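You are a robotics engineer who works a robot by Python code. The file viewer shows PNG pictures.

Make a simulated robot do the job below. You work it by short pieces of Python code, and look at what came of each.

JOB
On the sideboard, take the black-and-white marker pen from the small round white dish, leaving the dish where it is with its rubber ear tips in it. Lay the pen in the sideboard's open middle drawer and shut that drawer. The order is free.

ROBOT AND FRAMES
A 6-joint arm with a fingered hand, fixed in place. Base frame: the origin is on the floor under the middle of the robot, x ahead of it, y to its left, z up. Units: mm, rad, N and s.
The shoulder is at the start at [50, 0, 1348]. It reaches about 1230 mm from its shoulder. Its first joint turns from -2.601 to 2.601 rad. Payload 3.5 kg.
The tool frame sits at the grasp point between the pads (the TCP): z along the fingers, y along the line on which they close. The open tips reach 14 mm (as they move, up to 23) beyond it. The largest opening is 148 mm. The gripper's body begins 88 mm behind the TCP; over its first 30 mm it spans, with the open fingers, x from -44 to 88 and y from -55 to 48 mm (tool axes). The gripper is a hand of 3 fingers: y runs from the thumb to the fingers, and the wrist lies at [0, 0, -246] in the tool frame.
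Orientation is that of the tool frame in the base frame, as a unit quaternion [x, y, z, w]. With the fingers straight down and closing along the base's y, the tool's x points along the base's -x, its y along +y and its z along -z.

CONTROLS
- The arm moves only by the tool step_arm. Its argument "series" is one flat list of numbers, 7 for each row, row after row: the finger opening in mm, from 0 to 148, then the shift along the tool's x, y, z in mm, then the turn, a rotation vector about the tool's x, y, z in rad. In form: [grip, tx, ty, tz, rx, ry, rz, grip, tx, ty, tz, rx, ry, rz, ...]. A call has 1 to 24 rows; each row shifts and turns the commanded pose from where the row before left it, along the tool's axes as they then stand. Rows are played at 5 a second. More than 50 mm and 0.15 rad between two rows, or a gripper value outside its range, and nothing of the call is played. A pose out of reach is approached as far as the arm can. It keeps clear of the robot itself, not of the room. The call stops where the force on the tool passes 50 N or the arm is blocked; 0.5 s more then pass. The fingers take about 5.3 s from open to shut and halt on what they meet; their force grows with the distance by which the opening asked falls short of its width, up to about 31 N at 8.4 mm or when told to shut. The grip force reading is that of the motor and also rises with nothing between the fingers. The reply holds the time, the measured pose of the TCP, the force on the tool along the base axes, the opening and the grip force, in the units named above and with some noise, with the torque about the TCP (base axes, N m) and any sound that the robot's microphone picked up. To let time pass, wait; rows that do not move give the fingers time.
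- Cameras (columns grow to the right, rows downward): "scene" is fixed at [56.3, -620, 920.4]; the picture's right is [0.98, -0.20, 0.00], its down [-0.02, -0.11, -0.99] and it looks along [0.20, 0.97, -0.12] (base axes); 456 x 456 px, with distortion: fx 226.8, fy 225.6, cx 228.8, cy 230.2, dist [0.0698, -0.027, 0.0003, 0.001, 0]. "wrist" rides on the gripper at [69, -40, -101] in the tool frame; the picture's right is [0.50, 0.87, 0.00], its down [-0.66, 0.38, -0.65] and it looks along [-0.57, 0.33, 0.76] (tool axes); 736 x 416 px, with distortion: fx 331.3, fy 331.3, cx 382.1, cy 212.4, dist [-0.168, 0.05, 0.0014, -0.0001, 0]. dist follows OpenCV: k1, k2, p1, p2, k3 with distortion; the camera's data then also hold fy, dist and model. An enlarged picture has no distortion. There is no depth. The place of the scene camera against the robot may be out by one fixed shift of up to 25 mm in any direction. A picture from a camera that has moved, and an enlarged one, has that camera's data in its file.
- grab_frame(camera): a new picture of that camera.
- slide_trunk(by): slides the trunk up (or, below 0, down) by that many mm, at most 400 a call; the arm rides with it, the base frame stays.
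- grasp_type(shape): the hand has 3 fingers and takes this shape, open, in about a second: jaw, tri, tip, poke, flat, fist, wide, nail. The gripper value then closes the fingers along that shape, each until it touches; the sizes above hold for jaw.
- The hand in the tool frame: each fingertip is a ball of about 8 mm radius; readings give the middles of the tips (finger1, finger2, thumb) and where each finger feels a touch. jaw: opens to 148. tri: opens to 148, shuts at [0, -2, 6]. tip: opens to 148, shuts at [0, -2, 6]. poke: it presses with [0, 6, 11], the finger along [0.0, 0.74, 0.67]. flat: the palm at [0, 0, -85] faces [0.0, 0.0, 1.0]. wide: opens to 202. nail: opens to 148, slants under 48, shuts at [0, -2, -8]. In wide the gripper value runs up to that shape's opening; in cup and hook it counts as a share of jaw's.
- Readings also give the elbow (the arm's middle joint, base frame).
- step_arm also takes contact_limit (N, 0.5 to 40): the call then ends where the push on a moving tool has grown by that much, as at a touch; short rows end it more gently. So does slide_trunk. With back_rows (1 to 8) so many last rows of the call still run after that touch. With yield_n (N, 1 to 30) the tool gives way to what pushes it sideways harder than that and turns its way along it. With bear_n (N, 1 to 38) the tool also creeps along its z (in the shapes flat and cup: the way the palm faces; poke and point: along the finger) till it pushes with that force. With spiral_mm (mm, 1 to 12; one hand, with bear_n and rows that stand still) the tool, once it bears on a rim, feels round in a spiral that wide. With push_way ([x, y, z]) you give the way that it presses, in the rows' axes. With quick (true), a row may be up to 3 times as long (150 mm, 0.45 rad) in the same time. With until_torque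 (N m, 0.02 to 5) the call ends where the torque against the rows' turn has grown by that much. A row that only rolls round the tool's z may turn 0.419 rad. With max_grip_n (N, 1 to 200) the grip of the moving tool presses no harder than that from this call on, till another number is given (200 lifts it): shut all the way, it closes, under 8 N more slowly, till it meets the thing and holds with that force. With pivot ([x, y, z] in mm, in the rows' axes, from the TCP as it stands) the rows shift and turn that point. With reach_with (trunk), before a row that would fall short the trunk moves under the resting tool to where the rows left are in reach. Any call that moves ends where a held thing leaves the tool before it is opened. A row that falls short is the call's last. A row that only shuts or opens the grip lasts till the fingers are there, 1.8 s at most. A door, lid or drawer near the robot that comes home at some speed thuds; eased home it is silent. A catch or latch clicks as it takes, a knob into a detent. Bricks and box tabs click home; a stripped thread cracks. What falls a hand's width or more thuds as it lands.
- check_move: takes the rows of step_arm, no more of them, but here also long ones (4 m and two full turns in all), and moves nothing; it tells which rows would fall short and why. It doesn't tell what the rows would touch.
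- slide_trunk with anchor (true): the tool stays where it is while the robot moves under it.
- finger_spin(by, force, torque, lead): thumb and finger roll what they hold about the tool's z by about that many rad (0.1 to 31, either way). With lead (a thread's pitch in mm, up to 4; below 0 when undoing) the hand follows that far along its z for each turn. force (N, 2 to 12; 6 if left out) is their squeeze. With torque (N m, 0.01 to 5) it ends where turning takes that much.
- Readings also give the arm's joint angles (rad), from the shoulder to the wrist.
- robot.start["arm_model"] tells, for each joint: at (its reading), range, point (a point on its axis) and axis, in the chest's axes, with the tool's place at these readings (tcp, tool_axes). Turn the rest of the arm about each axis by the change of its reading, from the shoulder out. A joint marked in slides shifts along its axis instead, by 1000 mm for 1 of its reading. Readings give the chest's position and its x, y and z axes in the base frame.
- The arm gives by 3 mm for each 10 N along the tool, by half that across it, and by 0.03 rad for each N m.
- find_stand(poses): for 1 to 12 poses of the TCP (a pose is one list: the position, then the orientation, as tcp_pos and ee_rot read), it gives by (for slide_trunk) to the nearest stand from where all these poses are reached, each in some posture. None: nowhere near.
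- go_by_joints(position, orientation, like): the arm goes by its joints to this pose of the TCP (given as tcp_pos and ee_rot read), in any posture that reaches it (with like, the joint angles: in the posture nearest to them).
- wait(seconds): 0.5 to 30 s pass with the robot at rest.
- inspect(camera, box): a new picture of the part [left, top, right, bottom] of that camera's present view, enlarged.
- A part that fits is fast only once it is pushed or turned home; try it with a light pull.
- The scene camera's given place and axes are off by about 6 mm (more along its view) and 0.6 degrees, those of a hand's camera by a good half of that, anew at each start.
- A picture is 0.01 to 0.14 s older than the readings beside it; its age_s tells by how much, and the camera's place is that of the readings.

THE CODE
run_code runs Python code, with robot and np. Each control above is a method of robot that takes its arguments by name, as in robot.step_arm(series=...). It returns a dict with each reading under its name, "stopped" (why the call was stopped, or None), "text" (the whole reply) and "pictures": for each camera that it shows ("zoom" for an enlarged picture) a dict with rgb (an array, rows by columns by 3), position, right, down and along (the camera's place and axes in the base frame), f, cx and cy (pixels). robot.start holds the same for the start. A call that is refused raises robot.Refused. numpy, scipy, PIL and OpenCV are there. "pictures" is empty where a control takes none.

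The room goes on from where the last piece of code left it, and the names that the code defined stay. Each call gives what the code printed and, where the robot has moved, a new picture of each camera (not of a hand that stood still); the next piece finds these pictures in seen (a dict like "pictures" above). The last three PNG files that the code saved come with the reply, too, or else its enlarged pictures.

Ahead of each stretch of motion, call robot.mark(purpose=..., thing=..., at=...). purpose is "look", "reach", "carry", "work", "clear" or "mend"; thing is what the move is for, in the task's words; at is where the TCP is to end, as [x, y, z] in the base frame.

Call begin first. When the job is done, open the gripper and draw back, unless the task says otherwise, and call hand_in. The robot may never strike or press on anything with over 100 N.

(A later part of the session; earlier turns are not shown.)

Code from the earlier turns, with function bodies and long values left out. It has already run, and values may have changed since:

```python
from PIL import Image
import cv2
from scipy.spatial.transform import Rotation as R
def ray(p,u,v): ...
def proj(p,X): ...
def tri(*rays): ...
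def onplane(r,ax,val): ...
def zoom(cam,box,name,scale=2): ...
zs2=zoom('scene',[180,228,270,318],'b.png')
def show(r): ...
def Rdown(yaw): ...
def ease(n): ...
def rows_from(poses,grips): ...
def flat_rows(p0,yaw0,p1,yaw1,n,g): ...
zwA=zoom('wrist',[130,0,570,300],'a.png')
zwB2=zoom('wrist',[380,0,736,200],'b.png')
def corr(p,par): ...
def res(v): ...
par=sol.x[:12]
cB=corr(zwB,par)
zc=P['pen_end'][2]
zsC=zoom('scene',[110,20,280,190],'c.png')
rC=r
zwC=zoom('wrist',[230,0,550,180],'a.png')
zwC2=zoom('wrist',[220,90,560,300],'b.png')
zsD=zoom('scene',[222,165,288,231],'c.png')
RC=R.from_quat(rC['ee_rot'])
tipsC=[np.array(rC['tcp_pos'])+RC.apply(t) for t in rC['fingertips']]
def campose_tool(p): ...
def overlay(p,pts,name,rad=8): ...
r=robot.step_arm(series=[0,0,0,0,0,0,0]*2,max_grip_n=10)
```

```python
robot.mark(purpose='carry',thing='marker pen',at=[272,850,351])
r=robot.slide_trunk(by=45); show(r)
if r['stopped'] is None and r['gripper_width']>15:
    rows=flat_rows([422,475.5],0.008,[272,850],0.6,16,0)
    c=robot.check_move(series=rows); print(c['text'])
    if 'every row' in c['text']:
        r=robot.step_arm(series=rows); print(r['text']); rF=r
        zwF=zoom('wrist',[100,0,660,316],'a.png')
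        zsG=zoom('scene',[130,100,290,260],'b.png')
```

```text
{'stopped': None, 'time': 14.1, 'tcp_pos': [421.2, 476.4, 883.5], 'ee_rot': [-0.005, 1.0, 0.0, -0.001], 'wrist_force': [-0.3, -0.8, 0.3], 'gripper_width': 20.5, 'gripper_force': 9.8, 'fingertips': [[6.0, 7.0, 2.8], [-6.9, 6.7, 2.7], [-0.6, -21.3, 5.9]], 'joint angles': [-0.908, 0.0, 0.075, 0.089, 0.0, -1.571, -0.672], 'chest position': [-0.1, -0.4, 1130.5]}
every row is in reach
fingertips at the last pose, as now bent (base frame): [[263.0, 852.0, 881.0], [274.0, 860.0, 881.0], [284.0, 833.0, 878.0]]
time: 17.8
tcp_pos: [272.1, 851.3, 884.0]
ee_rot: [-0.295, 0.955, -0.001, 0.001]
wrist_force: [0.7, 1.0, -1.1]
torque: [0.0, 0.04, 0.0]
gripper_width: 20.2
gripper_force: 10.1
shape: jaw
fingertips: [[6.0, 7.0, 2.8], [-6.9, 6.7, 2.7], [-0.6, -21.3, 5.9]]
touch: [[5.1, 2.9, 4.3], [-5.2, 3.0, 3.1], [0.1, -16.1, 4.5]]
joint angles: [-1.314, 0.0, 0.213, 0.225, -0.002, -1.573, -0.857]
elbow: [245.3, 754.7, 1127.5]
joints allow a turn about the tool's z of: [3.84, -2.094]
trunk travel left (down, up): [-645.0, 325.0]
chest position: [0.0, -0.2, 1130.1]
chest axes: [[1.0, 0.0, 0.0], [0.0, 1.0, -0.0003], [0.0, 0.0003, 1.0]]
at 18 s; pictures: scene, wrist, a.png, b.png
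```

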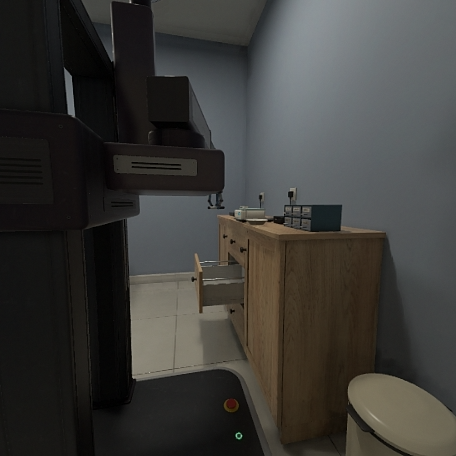

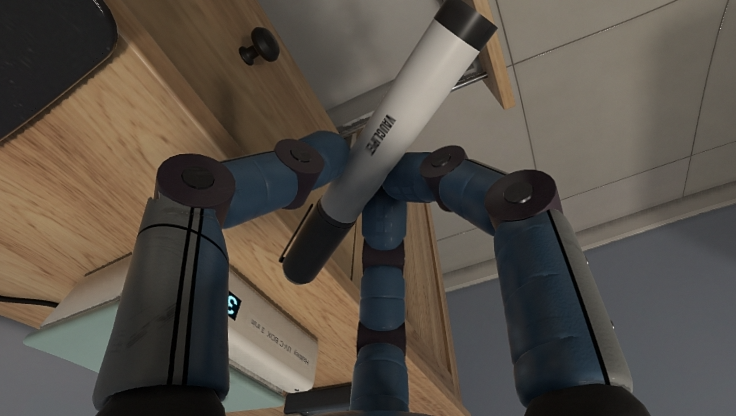

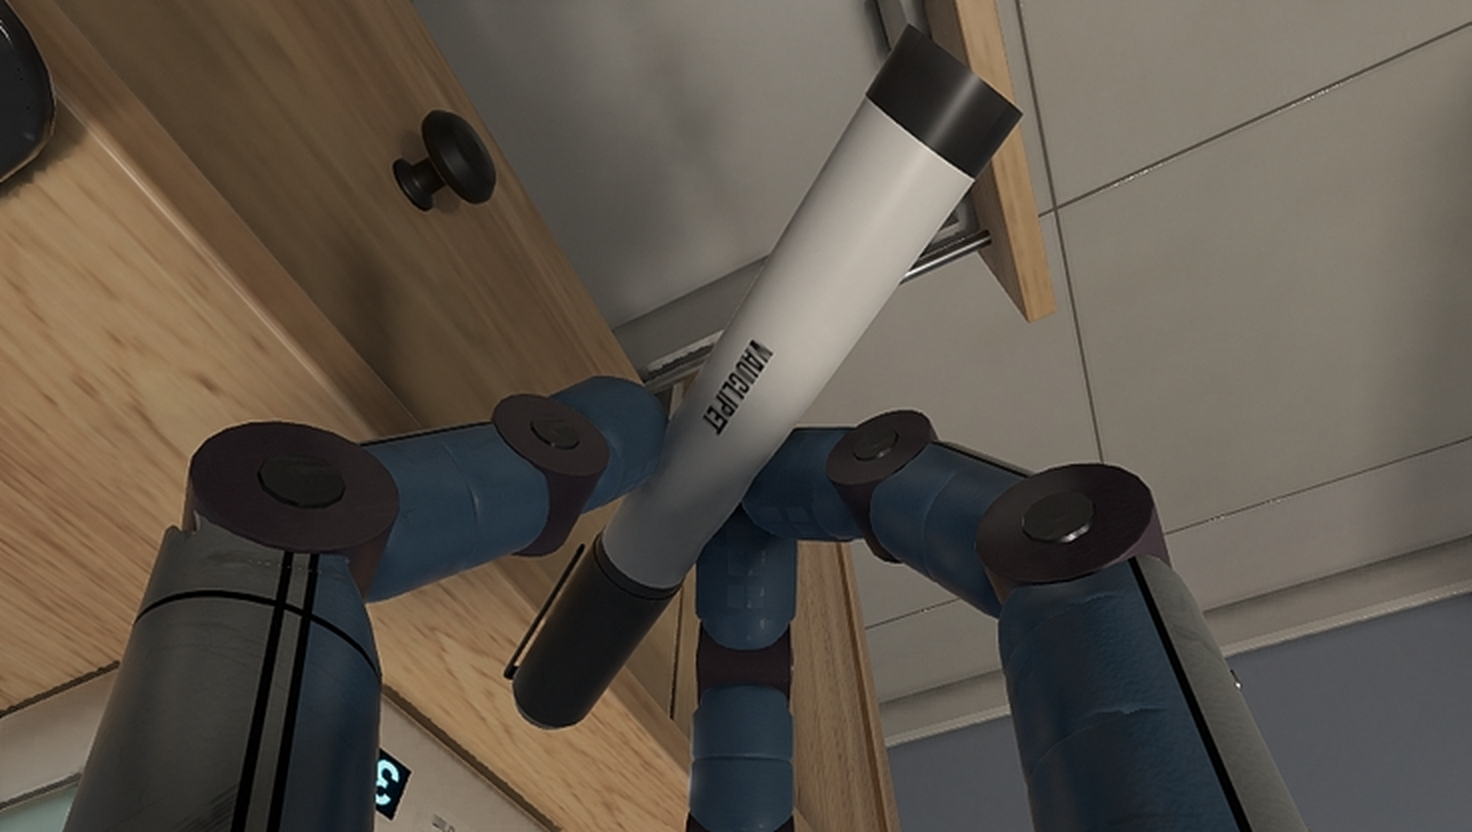

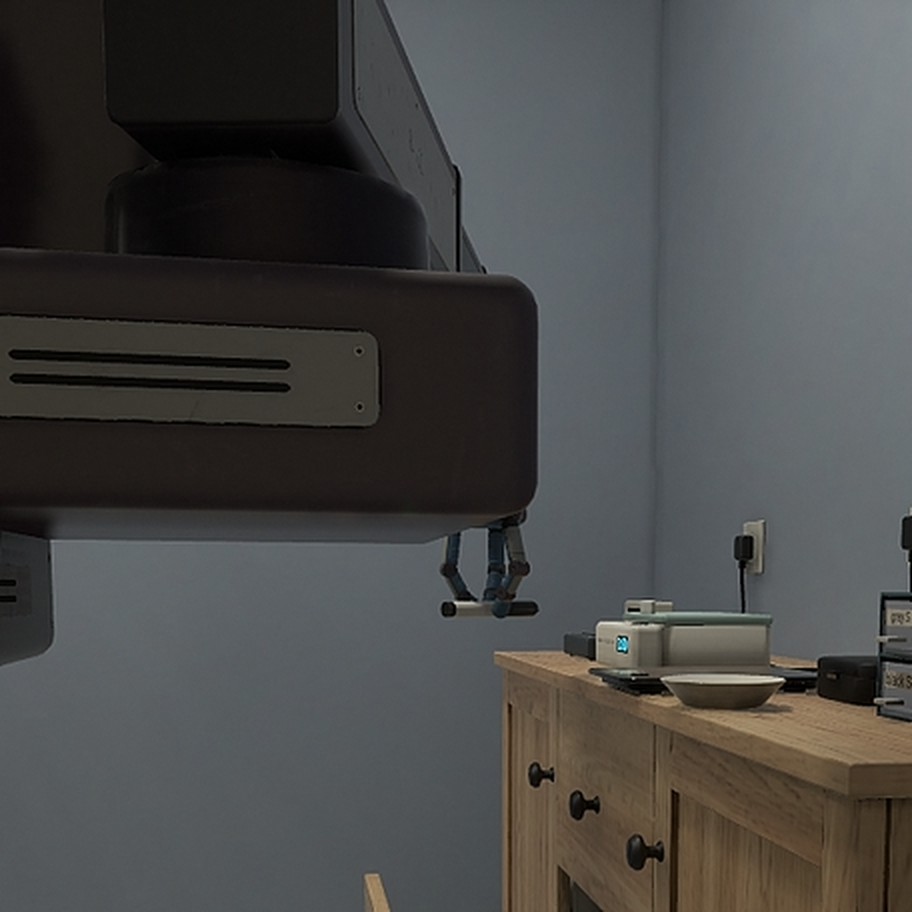

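```python
cC=corr(zsC,par); az=0.977; u=np.array([np.cos(az),np.sin(az),0]); n=np.array([np.sin(az),-np.cos(az),0]); o0=np.array([50,0,1212.7])
for nm,hw,pts in (('rear',42,((345,57),(352,305))),('collar1',46,((668,425),(670,570),(678,435),(678,575))),('collar2',40,((703,485),(703,600))),('end3',33,((742,555),(741,630))),('wrist',0,((770,585),(795,630)))):
    for uv in pts:
        o,d=ray(cC,*uv); t=(hw-(o-o0)@n)/(d@n); X=o+t*d-o0; print(nm,round(X@u),round(X[2]))
cF=corr(zwF,par)
print('top edge',onplane(ray(cF,120,0),2,802),onplane(ray(cF,210,245),2,802),onplane(ray(cF,300,305),2,780))
print('knob',tri(ray(cF,460,157),ray(corr(zs2,par),520,139),ray(corr(zwA,par),724,629)))
print('front far top in',tri(ray(cF,1030,322),ray(corr(zwB2,par),1350,330),ray(corr(zs2,par),170,260)))
```

```text
rear -63 54
rear -62 -36
collar1 282 48
collar1 288 -40
collar1 301 48
collar1 303 -39
collar2 368 41
collar2 371 -37
end3 484 27
end3 484 -30
wrist 675 60
wrist 768 40
top edge [352.5 741.3 802. ] [375.6 781.7 802. ] [383.1 803.5 780. ]
knob (array([366.4, 798.1, 657.7]), [0.9, 0.7, 0.3])
front far top in (array([ 156.3, 1026.7,  535.5]), [0.7, 0.4, 0.8])
at 18 s; pictures: none, as the robot has not moved
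```

```python
robot.mark(purpose='carry',thing='marker pen',at=[272,850,351])
r=robot.slide_trunk(by=-390); show(r); rG=r
zwG=zoom('wrist',[100,0,660,316],'a.png')
zsH=zoom('scene',[175,205,275,305],'b.png')
```

```text
{'stopped': None, 'time': 22.6, 'tcp_pos': [272.1, 849.3, 493.9], 'ee_rot': [-0.295, 0.955, -0.001, 0.001], 'wrist_force': [0.7, 0.6, -0.6], 'gripper_width': 20.0, 'gripper_force': 10.0, 'fingertips': [[6.3, 7.9, 4.8], [-6.9, 6.7, 2.7], [-0.6, -21.3, 5.9]], 'joint angles': [-1.316, 0.0, 0.213, 0.225, -0.002, -1.573, -0.855], 'chest position': [-0.5, 0.1, 740.0]}
at 23 s; pictures: scene, wrist, a.png, b.png
```

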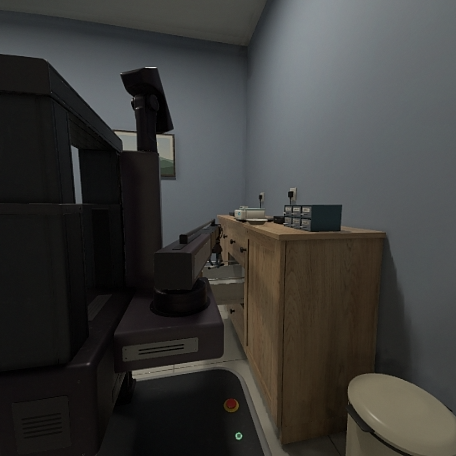

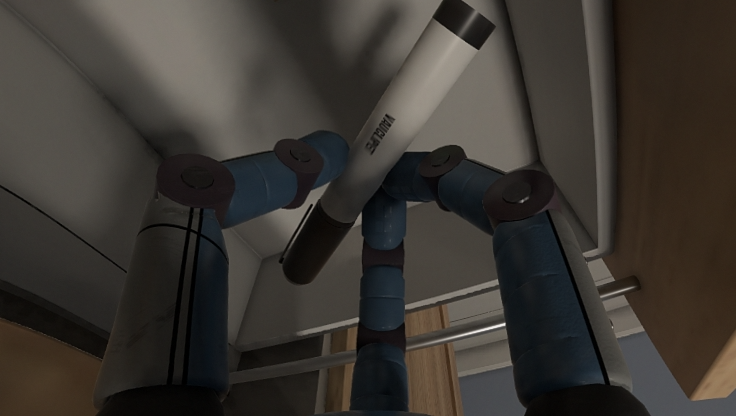

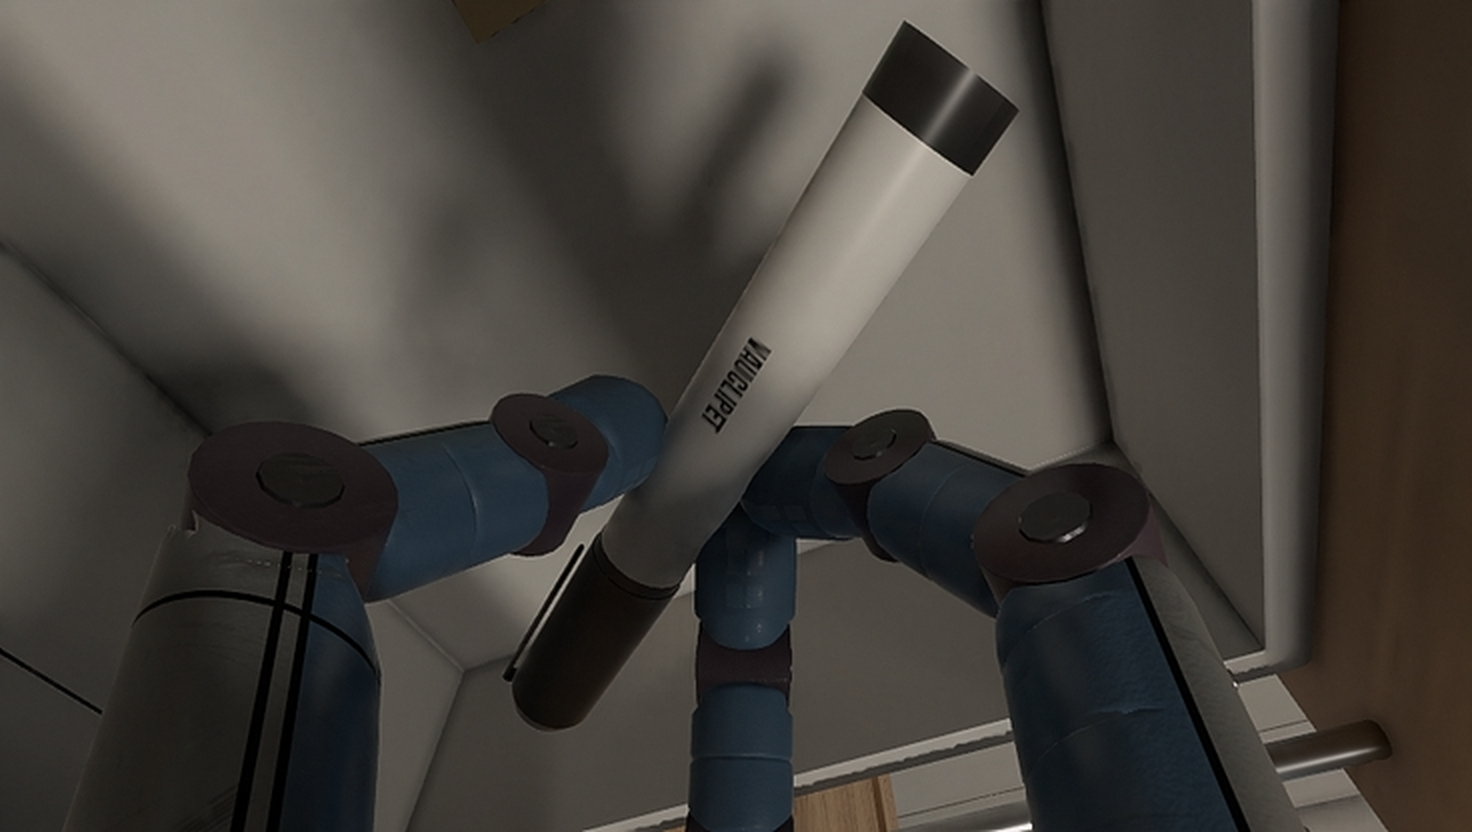

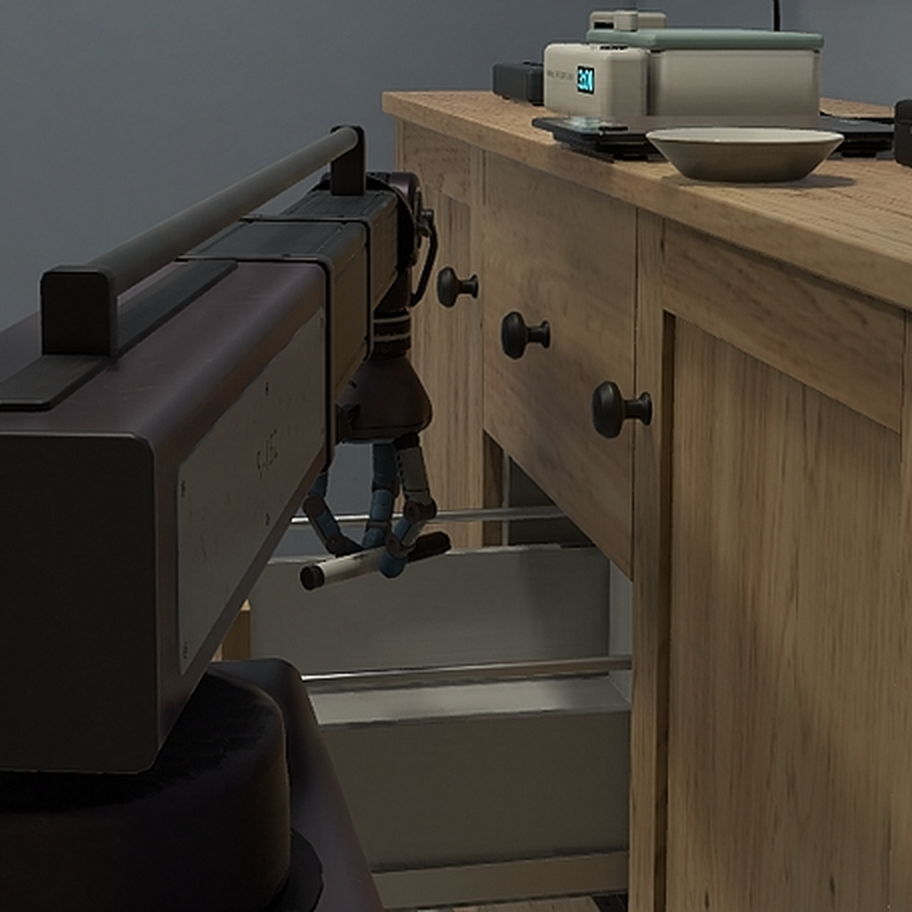

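```python
cG=corr(zwG,par)
a=tri(ray(cG,478,45),ray(corr(zwB2,par),497,237),ray(corr(zwA,par),758,353));print(a)
b=tri(ray(cG,1112,440),ray(corr(zwB2,par),967,201));print(b)
c=tri(ray(cG,465,671),ray(corr(zwA,par),852,565));print(c)
zfl=np.median([a[0][2],b[0][2],c[0][2]]); print(zfl)
if abs(zfl-336)<6:
    robot.mark(purpose='carry',thing='marker pen',at=[272,850,float(zfl+14)])
    r=robot.slide_trunk(by=float(zfl+14+14-rG['tcp_pos'][2])); show(r)
    if r['stopped'] is None:
        r=robot.slide_trunk(by=float(zfl+13-r['tcp_pos'][2]),contact_limit=2.5); print(r['text']); rH=r
        zwH=zoom('wrist',[100,0,660,316],'a.png')
        zsI=zoom('scene',[175,225,275,325],'b.png')
```

```text
(array([314.8, 772.2, 334.3]), [3.5, 1.5, 2.4])
(array([176.4, 963.9, 362.2]), [2.1, 2.1])
(array([472.4, 971.4, 356.9]), [0.5, 0.5])
356.8848304824994
at 23 s; pictures: none, as the robot has not moved
```

```python
robot.mark(purpose='carry',thing='marker pen',at=[272,850,349])
r=robot.slide_trunk(by=float(380-rG['tcp_pos'][2])); show(r)
if r['stopped'] is None:
    r=robot.slide_trunk(by=float(344-r['tcp_pos'][2]),contact_limit=2.5); print(r['text']); rH=r
    zwH=zoom('wrist',[100,0,660,316],'a.png')
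    zsI=zoom('scene',[175,225,275,325],'b.png')
```

```text
{'stopped': None, 'time': 24.4, 'tcp_pos': [271.5, 849.1, 379.3], 'ee_rot': [-0.295, 0.955, -0.001, 0.001], 'wrist_force': [-0.7, -0.4, -1.1], 'gripper_width': 20.0, 'gripper_force': 10.0, 'fingertips': [[6.3, 7.9, 4.8], [-6.9, 6.7, 2.7], [-0.6, -21.3, 5.9]], 'joint angles': [-1.316, 0.0, 0.213, 0.225, -0.002, -1.573, -0.855], 'chest position': [-1.2, -0.6, 624.1]}
time: 26.9
tcp_pos: [271.9, 849.5, 353.6]
ee_rot: [-0.295, 0.956, -0.003, 0.0]
wrist_force: [0.1, -0.2, 1.7]
torque: [-0.03, 0.01, 0.02]
gripper_width: 21.4
gripper_force: 10.1
shape: jaw
fingertips: [[5.2, 6.5, 2.3], [-6.9, 6.7, 2.7], [-0.3, -21.3, 4.9]]
touch: [[4.1, 2.6, 2.7], [-4.7, 3.0, 3.6], [0.3, -16.0, 6.3]]
joint angles: [-1.316, 0.0, 0.213, 0.227, -0.003, -1.574, -0.855]
elbow: [245.4, 754.9, 599.5]
trunk travel left (down, up): [-115.0, 855.0]
chest position: [-0.4, 0.4, 599.1]
chest axes: [[1.0, -0.0001, 0.0001], [0.0001, 1.0, -0.0001], [-0.0001, 0.0001, 1.0]]
stopped: the force on the tool changed by as much as was asked; the commanded pose is now the measured one
at 27 s; pictures: scene, wrist, a.png, b.png
```

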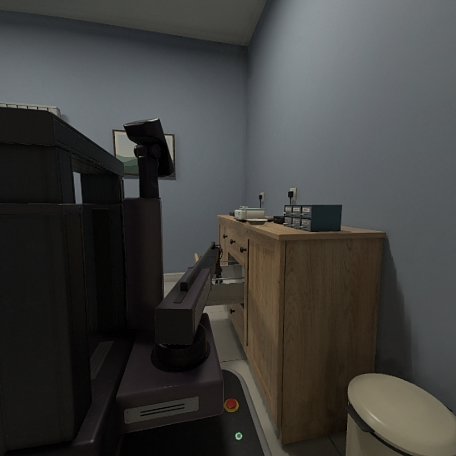

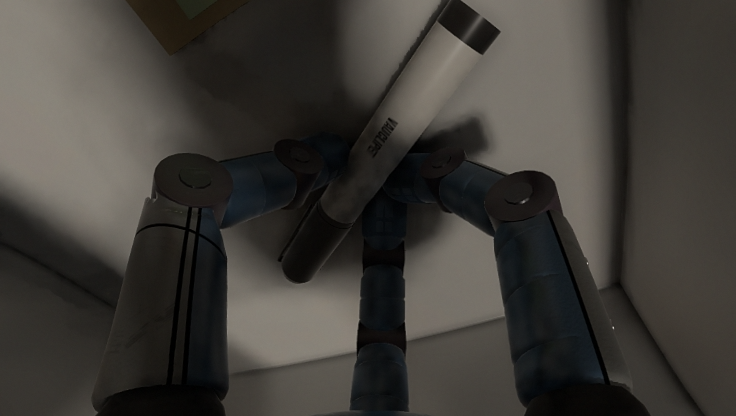

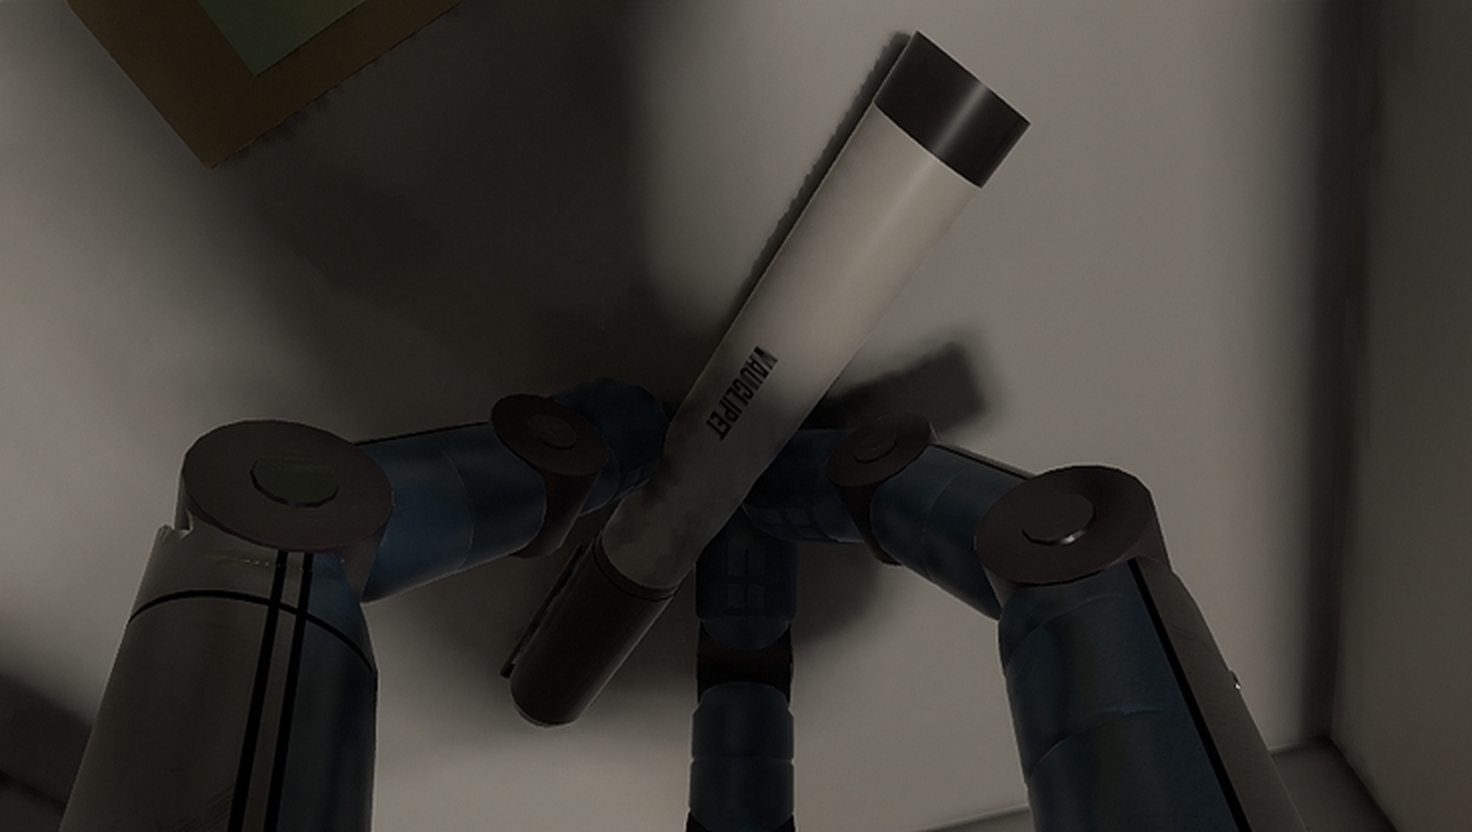

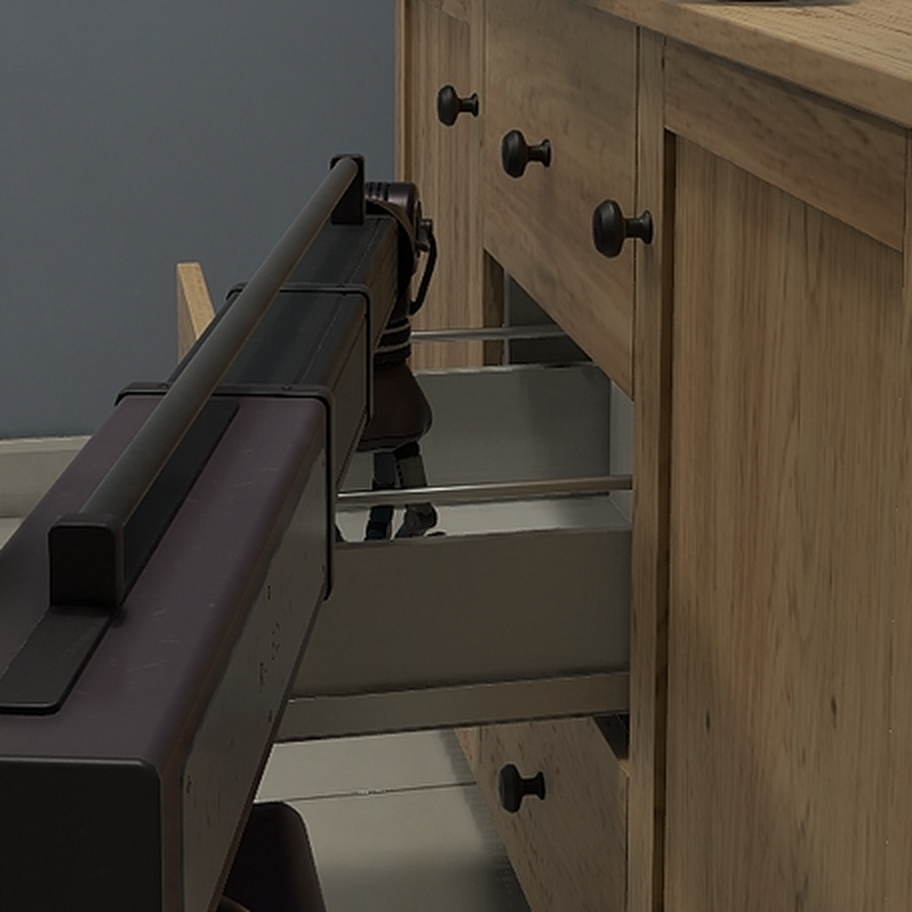

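```python
robot.mark(purpose='clear',thing='marker pen',at=[272,850,416])
r=robot.step_arm(series=[58,0,0,0,0,0,0]); show(r)
r=robot.slide_trunk(by=62); print(r['text']); rI=r
zwI=zoom('wrist',[100,0,660,316],'a.png')
```

```text
{'stopped': None, 'time': 29.1, 'tcp_pos': [271.8, 849.5, 353.6], 'ee_rot': [-0.296, 0.955, 0.0, 0.0], 'wrist_force': [0.7, -0.9, 3.9], 'gripper_width': 54.3, 'gripper_force': 0.0, 'fingertips': [[27.9, 16.8, 4.6], [-26.5, 16.4, 4.7], [-0.5, -34.3, 5.2]], 'joint angles': [-1.316, 0.0, 0.213, 0.225, -0.002, -1.573, -0.855], 'chest position': [-0.4, 0.4, 599.1]}
time: 30.2
tcp_pos: [272.1, 849.9, 415.8]
ee_rot: [-0.296, 0.955, 0.0, 0.0]
wrist_force: [0.5, -0.5, -0.3]
torque: [-0.01, 0.03, -0.02]
gripper_width: 57.4
gripper_force: 0.0
shape: jaw
fingertips: [[31.5, 17.9, 6.3], [-31.8, 18.9, 6.5], [0.0, -35.7, 6.1]]
joint angles: [-1.316, 0.0, 0.213, 0.225, -0.002, -1.573, -0.855]
elbow: [250.6, 752.0, 657.7]
trunk travel left (down, up): [-177.0, 793.0]
chest position: [-0.3, -0.3, 661.3]
chest axes: [[1.0, 0.0, 0.0001], [0.0, 1.0, -0.0002], [-0.0001, 0.0002, 1.0]]
at 30 s; pictures: scene, wrist, a.png
```

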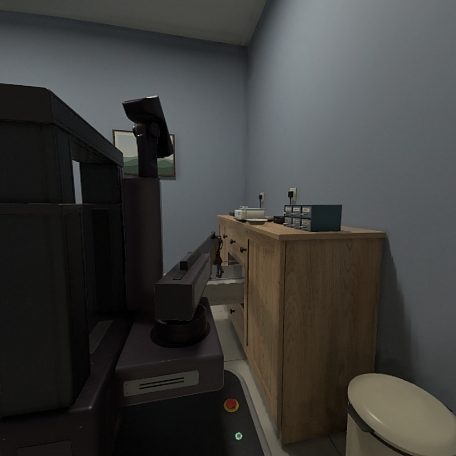

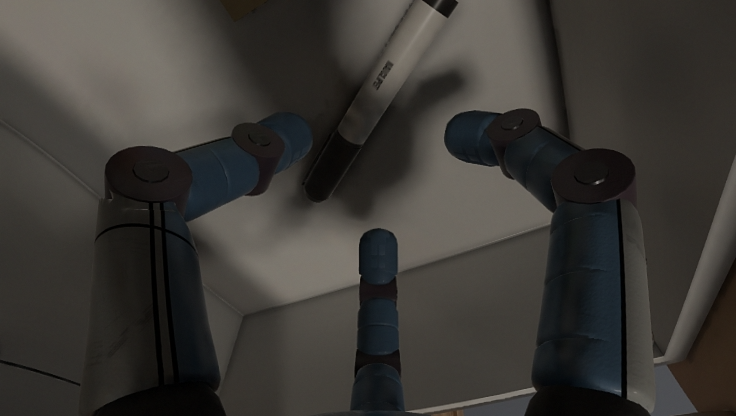

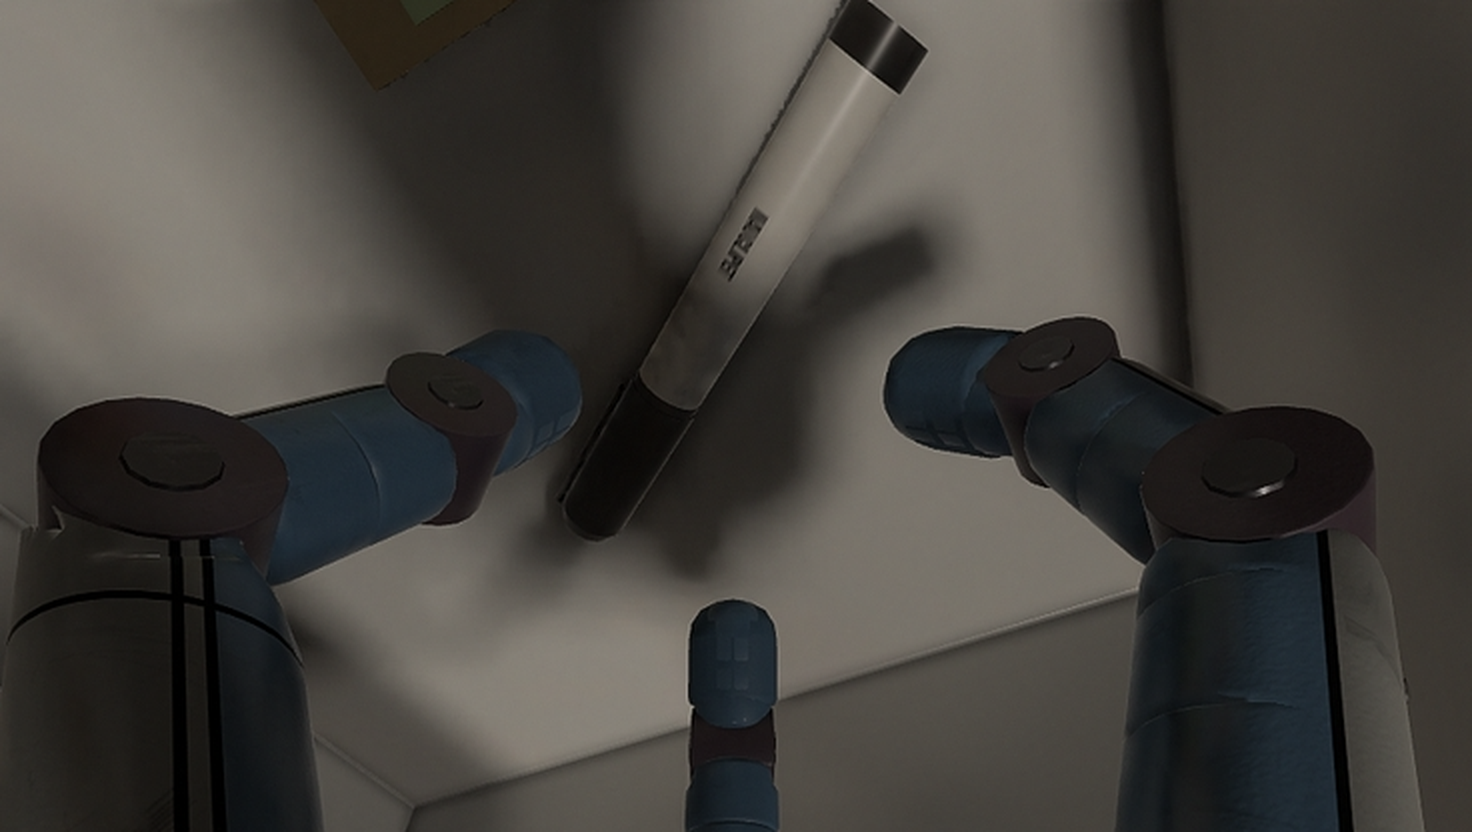

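```python
from scipy.interpolate import CubicSpline
L=245.7; H=rI['tcp_pos'][2]+L
def pose(x,y,th,yaw):
    return (np.array([x,y,H-L*np.cos(th)]),R.from_euler('y',-th)*Rdown(yaw))
K=np.array([[272,850,0,0.6],[308,850,28,0.82],[318,848,55,1.0],[275,840,76,1.05],[190,828,81,1.05],[115,815,77,1.05],[92,805,64,1.05],[100,800,52,1.05]],float)
K[:,2]=np.radians(K[:,2])
d=np.sqrt(np.diff(K[:,0])**2+np.diff(K[:,1])**2+(280*np.diff(K[:,2]))**2+(200*np.diff(K[:,3]))**2); t=np.r_[0,np.cumsum(d)]; t/=t[-1]
cs=CubicSpline(t,K,bc_type='natural')
w=np.ones(24); w[:3]=[.25,.55,.85]; w[-3:]=[.85,.55,.25]; e=np.r_[0,np.cumsum(w)]/w.sum()
arc=[pose(*cs(x)) for x in e]
# sphere model
sph=[((0,0,-105),54),((0,0,-135),45),((0,0,-170),36),((0,0,-205),42),((0,0,-246),55),((69,-40,-108),28)]
for a in np.radians([30,150,270]):
    for rr,z in ((8,6),(36,6),(22,-12),(50,-14),(40,-40),(58,-46),(40,-70)): sph.append(((rr*np.cos(a),rr*np.sin(a),z),11))
boxes={'front':([139,568,305],[157,1026,541]),'inner':([157,595,330],[172,995,470]),'body':([388,60,541],[800,1500,800]),'knob':([356,780,640],[391,816,676]),'top':([366,60,778],[800,1500,803]),'mknob':([105,778,405],[141,813,440]),'rail':([157,980,330],[500,1000,510])}
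def clear(poses):
    out={}
    for nm,(lo,hi) in boxes.items():
        best=(1e9,)
        for i,(p,Rr) in enumerate(poses):
            for c,rad in sph:
                if i>12 and np.hypot(c[0],c[1])>35 and c[2]>-20 or i>12 and c[2]==-46: continue
                X=p+Rr.apply(c); dd=np.linalg.norm(np.maximum(0,np.maximum(np.array(lo)-X,X-np.array(hi))))-rad
                if dd<best[0]: best=(round(dd,1),i,np.round(c))
        out[nm]=best
    return out
for k,v in clear(arc).items(): print(k,v)
arc_rows=rows_from(arc,[0]*24)
A=np.array(arc_rows).reshape(-1,7); print(np.linalg.norm(A[:,1:4],axis=1).max(),np.linalg.norm(A[:,4:],axis=1).max())
print(np.array([p for p,_ in arc]))
print(robot.check_move(series=arc_rows)['text'])
```

```text
front (np.float64(19.0), 24, array([-0., -8.,  6.]))
inner (np.float64(31.2), 0, array([ 50.,  29., -46.]))
body (np.float64(36.1), 10, array([ -0., -36.,   6.]))
knob (np.float64(35.6), 0, array([   0,    0, -246]))
top (np.float64(94.5), 0, array([   0,    0, -246]))
mknob (np.float64(50.3), 24, array([7., 4., 6.]))
rail (np.float64(62.0), 7, array([-50.,  29., -46.]))
35.35949638194729 0.12322754895419351
[[272.  850.  415.8]
 [274.2 850.  415.9]
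 [278.9 850.  416.7]
 [286.1 850.  419.6]
 [294.2 850.  425.6]
 [301.8 850.  434.4]
 [308.6 850.  445.7]
 [314.3 849.9 459.7]
 [318.3 849.6 476.2]
 [319.9 849.1 495.5]
 [318.4 848.1 517.7]
 [313.2 846.7 542.7]
 [303.1 844.6 568.4]
 [287.1 841.9 591.5]
 [264.  838.4 608.6]
 [234.4 834.3 618.5]
 [200.8 829.6 622.7]
 [165.8 824.4 622.5]
 [133.7 818.9 616.4]
 [109.4 813.5 600.8]
 [ 95.8 808.5 576.2]
 [ 92.  804.4 549.2]
 [ 94.8 801.9 528.3]
 [ 98.3 800.6 515.7]
 [100.  800.  510.2]]
would fall short: row 16, 17, 18, 19, 20, 22, 24 (row 16: the arm would meet the robot's body; short by 6.0 mm and 0.0 rad; no clear posture reaches the last pose from here; with reach_with the robot looks for a place from which the rows are in reach)
fingertips at the last pose, as now bent (base frame): [[85.0, 781.0, 482.0], [104.0, 837.0, 506.0], [124.0, 782.0, 531.0]]
at 30 s; pictures: scene, wrist
```

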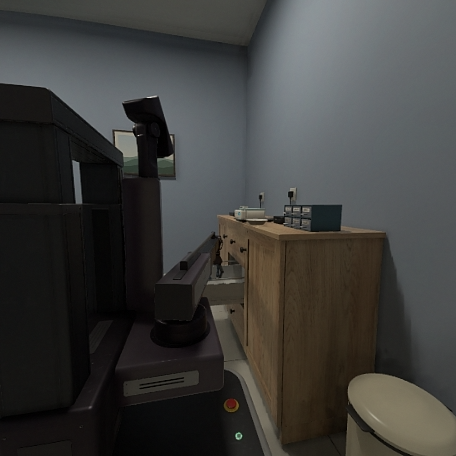

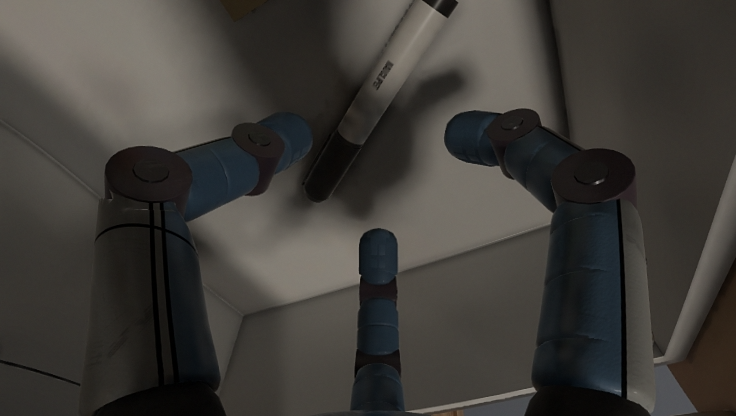

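```python
from scipy.spatial.transform import Slerp
def Rpush(th,ph):
    z=np.array([np.sin(th)*np.cos(ph),np.sin(th)*np.sin(ph),-np.cos(th)])
    g=np.array([1.,0,0])-z[0]*z; g/=np.linalg.norm(g)
    gt=np.array([-np.sqrt(3)/2,-.5,0]); zt=np.array([0,0,1.])
    return R.from_matrix(np.c_[g,np.cross(z,g),z]@np.c_[gt,np.cross(zt,gt),zt].T)
def onman(x,y,Rr,H): return (np.array([x,y,H+L*Rr.apply([0,0,1])[2]]),Rr)
TH=np.radians(36); PH0=np.radians(48); PH1=np.radians(15)
H2=H+148
sl=Slerp([0,1],R.concatenate([Rdown(0.6),Rpush(TH,PH0)]))
n=12; ee=ease(n); er=np.r_[ease(8),np.ones(n-8)]
over=[onman(272+(101-272)*a,850+(830-850)*a,sl(b),H2) for a,b in zip(ee,er)]
down=[onman(101,830,Rpush(TH,PH0),h) for h in np.linspace(H2,704,8)]
print({k:v[:2] for k,v in clear(over+down).items()})
over_rows=rows_from(over,[0]*n)
c=robot.check_move(series=over_rows); print(c['text'])
if 'every row' in c['text'] and min(v[0] for v in clear(over+down).values())>15:
    robot.mark(purpose='reach',thing='middle drawer',at=[101,830,505])
    r=robot.slide_trunk(by=148); show(r)
    zwJ=zoom('wrist',[100,0,660,316],'a.png')
    c=robot.check_move(series=over_rows); print(c['text'])
    if r['stopped'] is None and 'every row' in c['text']:
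        r=robot.step_arm(series=over_rows); print(r['text']); rK=r
```

```text
{'front': (np.float64(21.0), 20), 'inner': (np.float64(46.5), 20), 'body': (np.float64(61.4), 0), 'knob': (np.float64(36.6), 0), 'top': (np.float64(39.2), 0), 'mknob': (np.float64(48.8), 20), 'rail': (np.float64(97.6), 0)}
every row is in reach
fingertips at the last pose, as now bent (base frame): [[70.0, 839.0, 445.0], [120.0, 858.0, 480.0], [120.0, 802.0, 449.0]]
{'stopped': None, 'time': 32.3, 'tcp_pos': [271.5, 850.8, 563.6], 'ee_rot': [-0.296, 0.955, 0.0, 0.0], 'wrist_force': [0.2, -0.4, -1.0], 'gripper_width': 57.4, 'gripper_force': 0.0, 'fingertips': [[31.5, 17.9, 6.3], [-31.8, 18.9, 6.5], [0.0, -35.7, 6.1]], 'joint angles': [-1.316, 0.0, 0.213, 0.225, -0.002, -1.573, -0.855], 'chest position': [-0.3, -0.5, 810.6]}
every row is in reach
fingertips at the last pose, as now bent (base frame): [[70.0, 839.0, 593.0], [120.0, 858.0, 628.0], [120.0, 802.0, 597.0]]
time: 35.1
tcp_pos: [102.2, 829.6, 610.0]
ee_rot: [-0.197, 0.93, 0.181, 0.251]
wrist_force: [0.7, 1.0, -0.3]
torque: [-0.01, -0.01, 0.03]
gripper_width: 0.0
gripper_force: 3.4
shape: jaw
fingertips: [[6.1, 3.6, 6.8], [-6.9, 3.6, 7.0], [0.3, -7.6, 6.2]]
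joint angles: [-1.634, 0.0, 0.136, 0.148, -0.48, -1.148, -0.25]
elbow: [10.9, 623.3, 807.7]
joints allow a turn about the tool's z of: [3.142, -2.618]
trunk travel left (down, up): [-325.0, 645.0]
chest position: [-0.6, 0.5, 809.8]
chest axes: [[1.0, 0.0, 0.0001], [0.0, 1.0, -0.0002], [-0.0001, 0.0002, 1.0]]
at 35 s; pictures: scene, wrist, a.png
```

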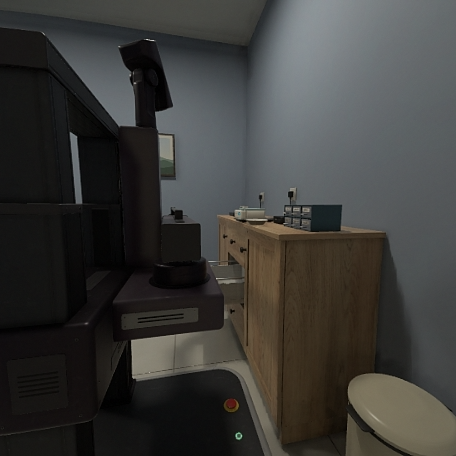

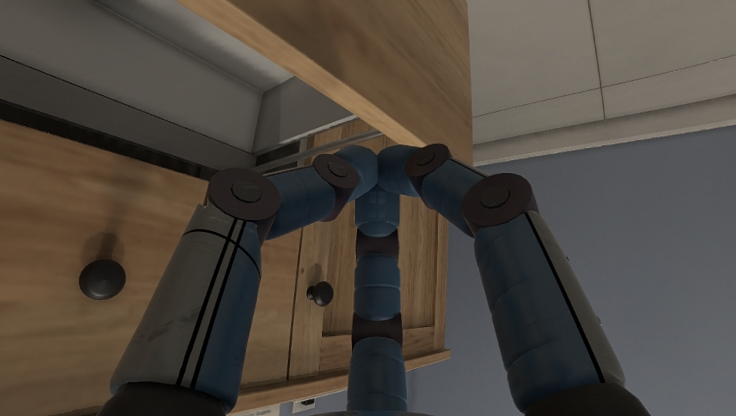

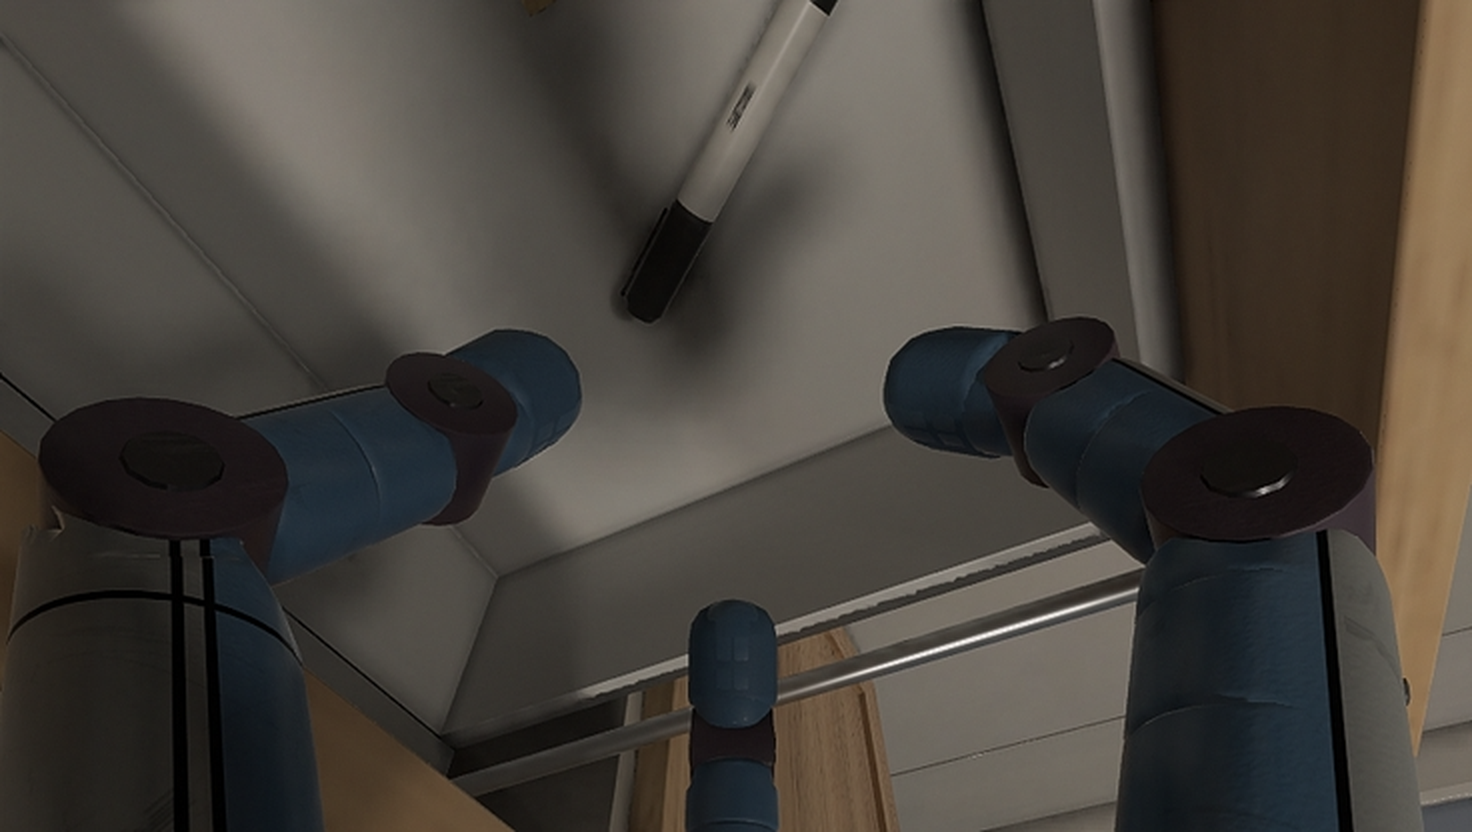

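```python
wK=corr(seen['wrist'],par)
print(onplane(ray(wK,247,0),2,539),onplane(ray(wK,178,0),2,539),onplane(ray(wK,469,50),1,1025))
robot.mark(purpose='reach',thing='middle drawer',at=[101,830,505])
r=robot.slide_trunk(by=-105); show(r)
H3=H2-105
def pushpose(x):
    a=np.clip((x-125)/(300-125),0,1); a=(1-np.cos(np.pi*a))/2
    return onman(x,830,Rpush(TH,PH0+(PH1-PH0)*a),H3)
xs=np.r_[np.linspace(101,356,18),np.linspace(360,384,7)]
push_rows=rows_from([pushpose(x) for x in xs],[0]*24)
c=robot.check_move(series=push_rows); print(c['text'])
if r['stopped'] is None and 'every row' in c['text']:
    robot.mark(purpose='work',thing='middle drawer',at=[377,830,505])
    r=robot.step_arm(series=push_rows,contact_limit=16); print(r['text']); rL=r
    zsL=zoom('scene',[205,225,275,295],'a.png')
```

```text
[136.2 778.8 539. ] [160.  759.7 539. ] [ 143.1 1025.   381.2]
{'stopped': None, 'time': 36.8, 'tcp_pos': [100.8, 830.4, 506.1], 'ee_rot': [-0.198, 0.93, 0.181, 0.25], 'wrist_force': [0.9, 0.0, -0.4], 'gripper_width': 0.0, 'gripper_force': 3.3, 'fingertips': [[6.1, 3.6, 6.8], [-6.9, 3.6, 7.0], [0.3, -7.6, 6.2]], 'joint angles': [-1.634, 0.0, 0.136, 0.148, -0.48, -1.148, -0.25], 'chest position': [0.6, 0.6, 705.6]}
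every row is in reach
fingertips at the last pose, as now bent (base frame): [[383.0, 832.0, 497.0], [392.0, 837.0, 504.0], [391.0, 824.0, 502.0]]
time: 48.8
tcp_pos: [379.0, 831.7, 504.6]
ee_rot: [-0.22, 0.926, 0.01, 0.306]
wrist_force: [-10.3, -1.4, -0.8]
torque: [0.0, 0.13, -0.02]
gripper_width: 0.0
gripper_force: 9.8
shape: jaw
fingertips: [[5.9, 3.2, 6.6], [-5.5, 5.3, 6.1], [0.5, -4.7, 5.5]]
touch: [-, -, [-1.8, -2.0, 8.9]]
joint angles: [-1.335, 0.0, 0.182, 0.194, -0.562, -1.286, -0.62]
elbow: [214.5, 699.7, 702.3]
joints allow a turn about the tool's z of: [3.491, -2.269]
trunk travel left (down, up): [-220.0, 750.0]
chest position: [0.4, 0.7, 705.4]
chest axes: [[1.0, 0.0003, 0.0004], [-0.0003, 1.0, -0.0003], [-0.0004, 0.0003, 1.0]]
heard: click
at 49 s; pictures: scene, wrist, a.png
```

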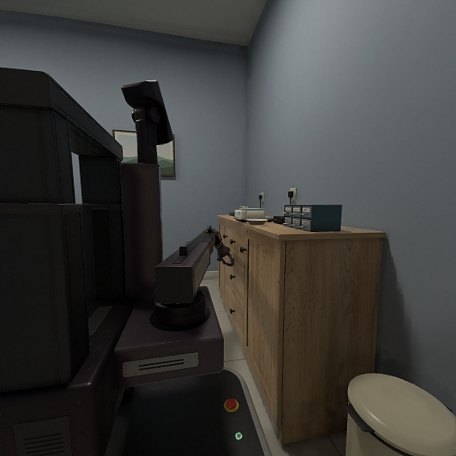

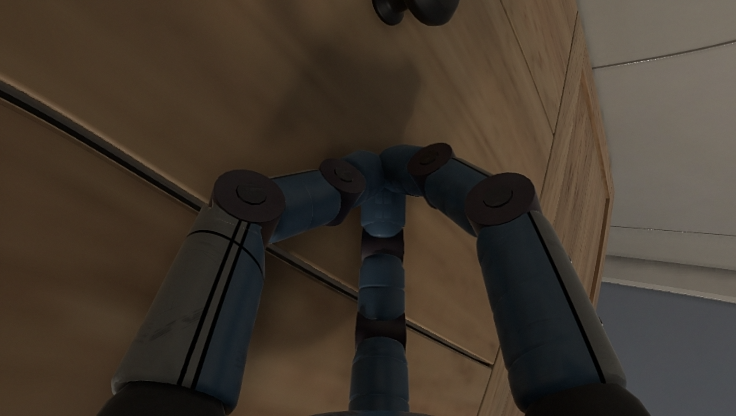

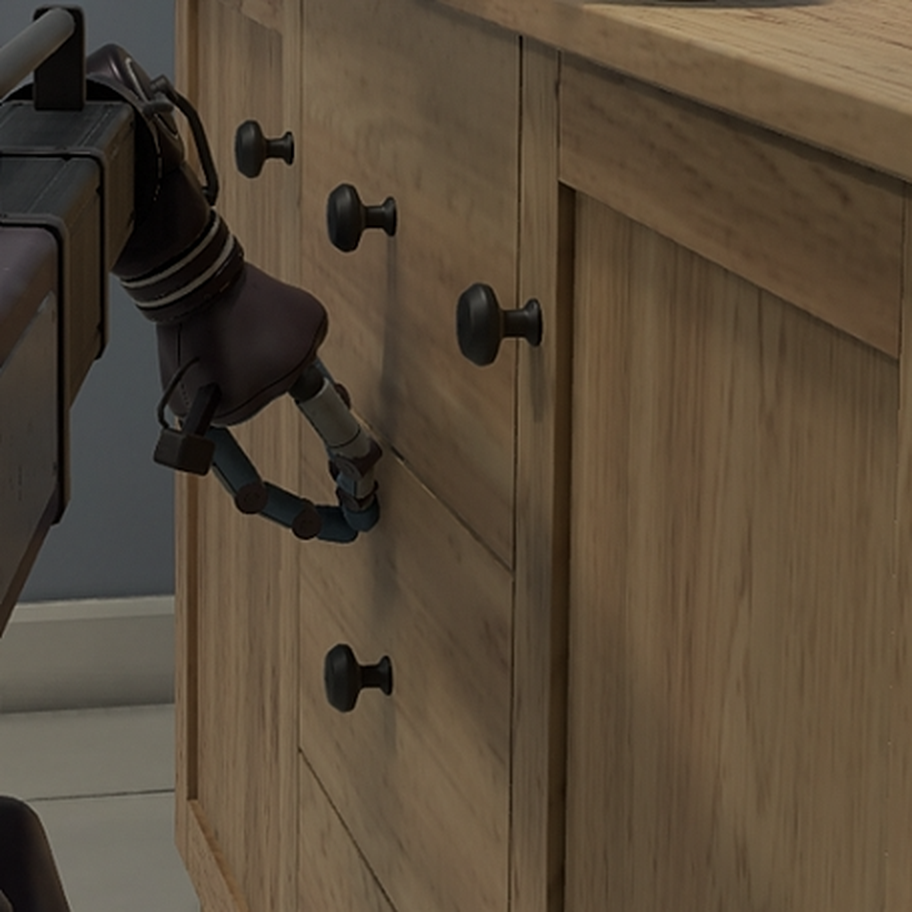

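```python
Rb=Rpush(TH,PH1); n=12
back=[onman(384+(225-384)*a,830,Rb,H3) for a in ease(n)]
back_rows=rows_from(back,[0,0]+[148]*(n-2))
c=robot.check_move(series=back_rows); print(c['text'])
if 'every row' in c['text']:
    robot.mark(purpose='clear',thing='middle drawer',at=[225,830,505])
    r=robot.step_arm(series=back_rows); print(r['text'])
    zsM=zoom('scene',[195,222,295,322],'a.png')
    zsN=zoom('scene',[215,190,291,266],'b.png')
    zsO=zoom('scene',[236,202,276,242],'c.png')
```

```text
every row is in reach
fingertips at the last pose, as now bent (base frame): [[223.0, 833.0, 496.0], [230.0, 838.0, 504.0], [230.0, 827.0, 503.0]]
time: 51.8
tcp_pos: [225.0, 830.3, 506.7]
ee_rot: [-0.219, 0.925, 0.008, 0.31]
wrist_force: [-0.8, -0.7, -0.7]
torque: [0.0, -0.01, -0.03]
gripper_width: 147.6
gripper_force: 0.1
shape: jaw
fingertips: [[71.1, 41.2, 6.3], [-69.5, 40.5, 5.8], [-0.1, -82.7, 5.1]]
joint angles: [-1.525, 0.0, 0.171, 0.183, -0.607, -1.393, -0.454]
elbow: [79.7, 692.3, 704.3]
joints allow a turn about the tool's z of: [3.316, -2.443]
trunk travel left (down, up): [-220.0, 750.0]
chest position: [0.7, 0.6, 705.4]
chest axes: [[1.0, 0.0, 0.0001], [0.0, 1.0, -0.0002], [-0.0001, 0.0002, 1.0]]
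at 52 s; pictures: scene, wrist, a.png, b.png, c.png
```

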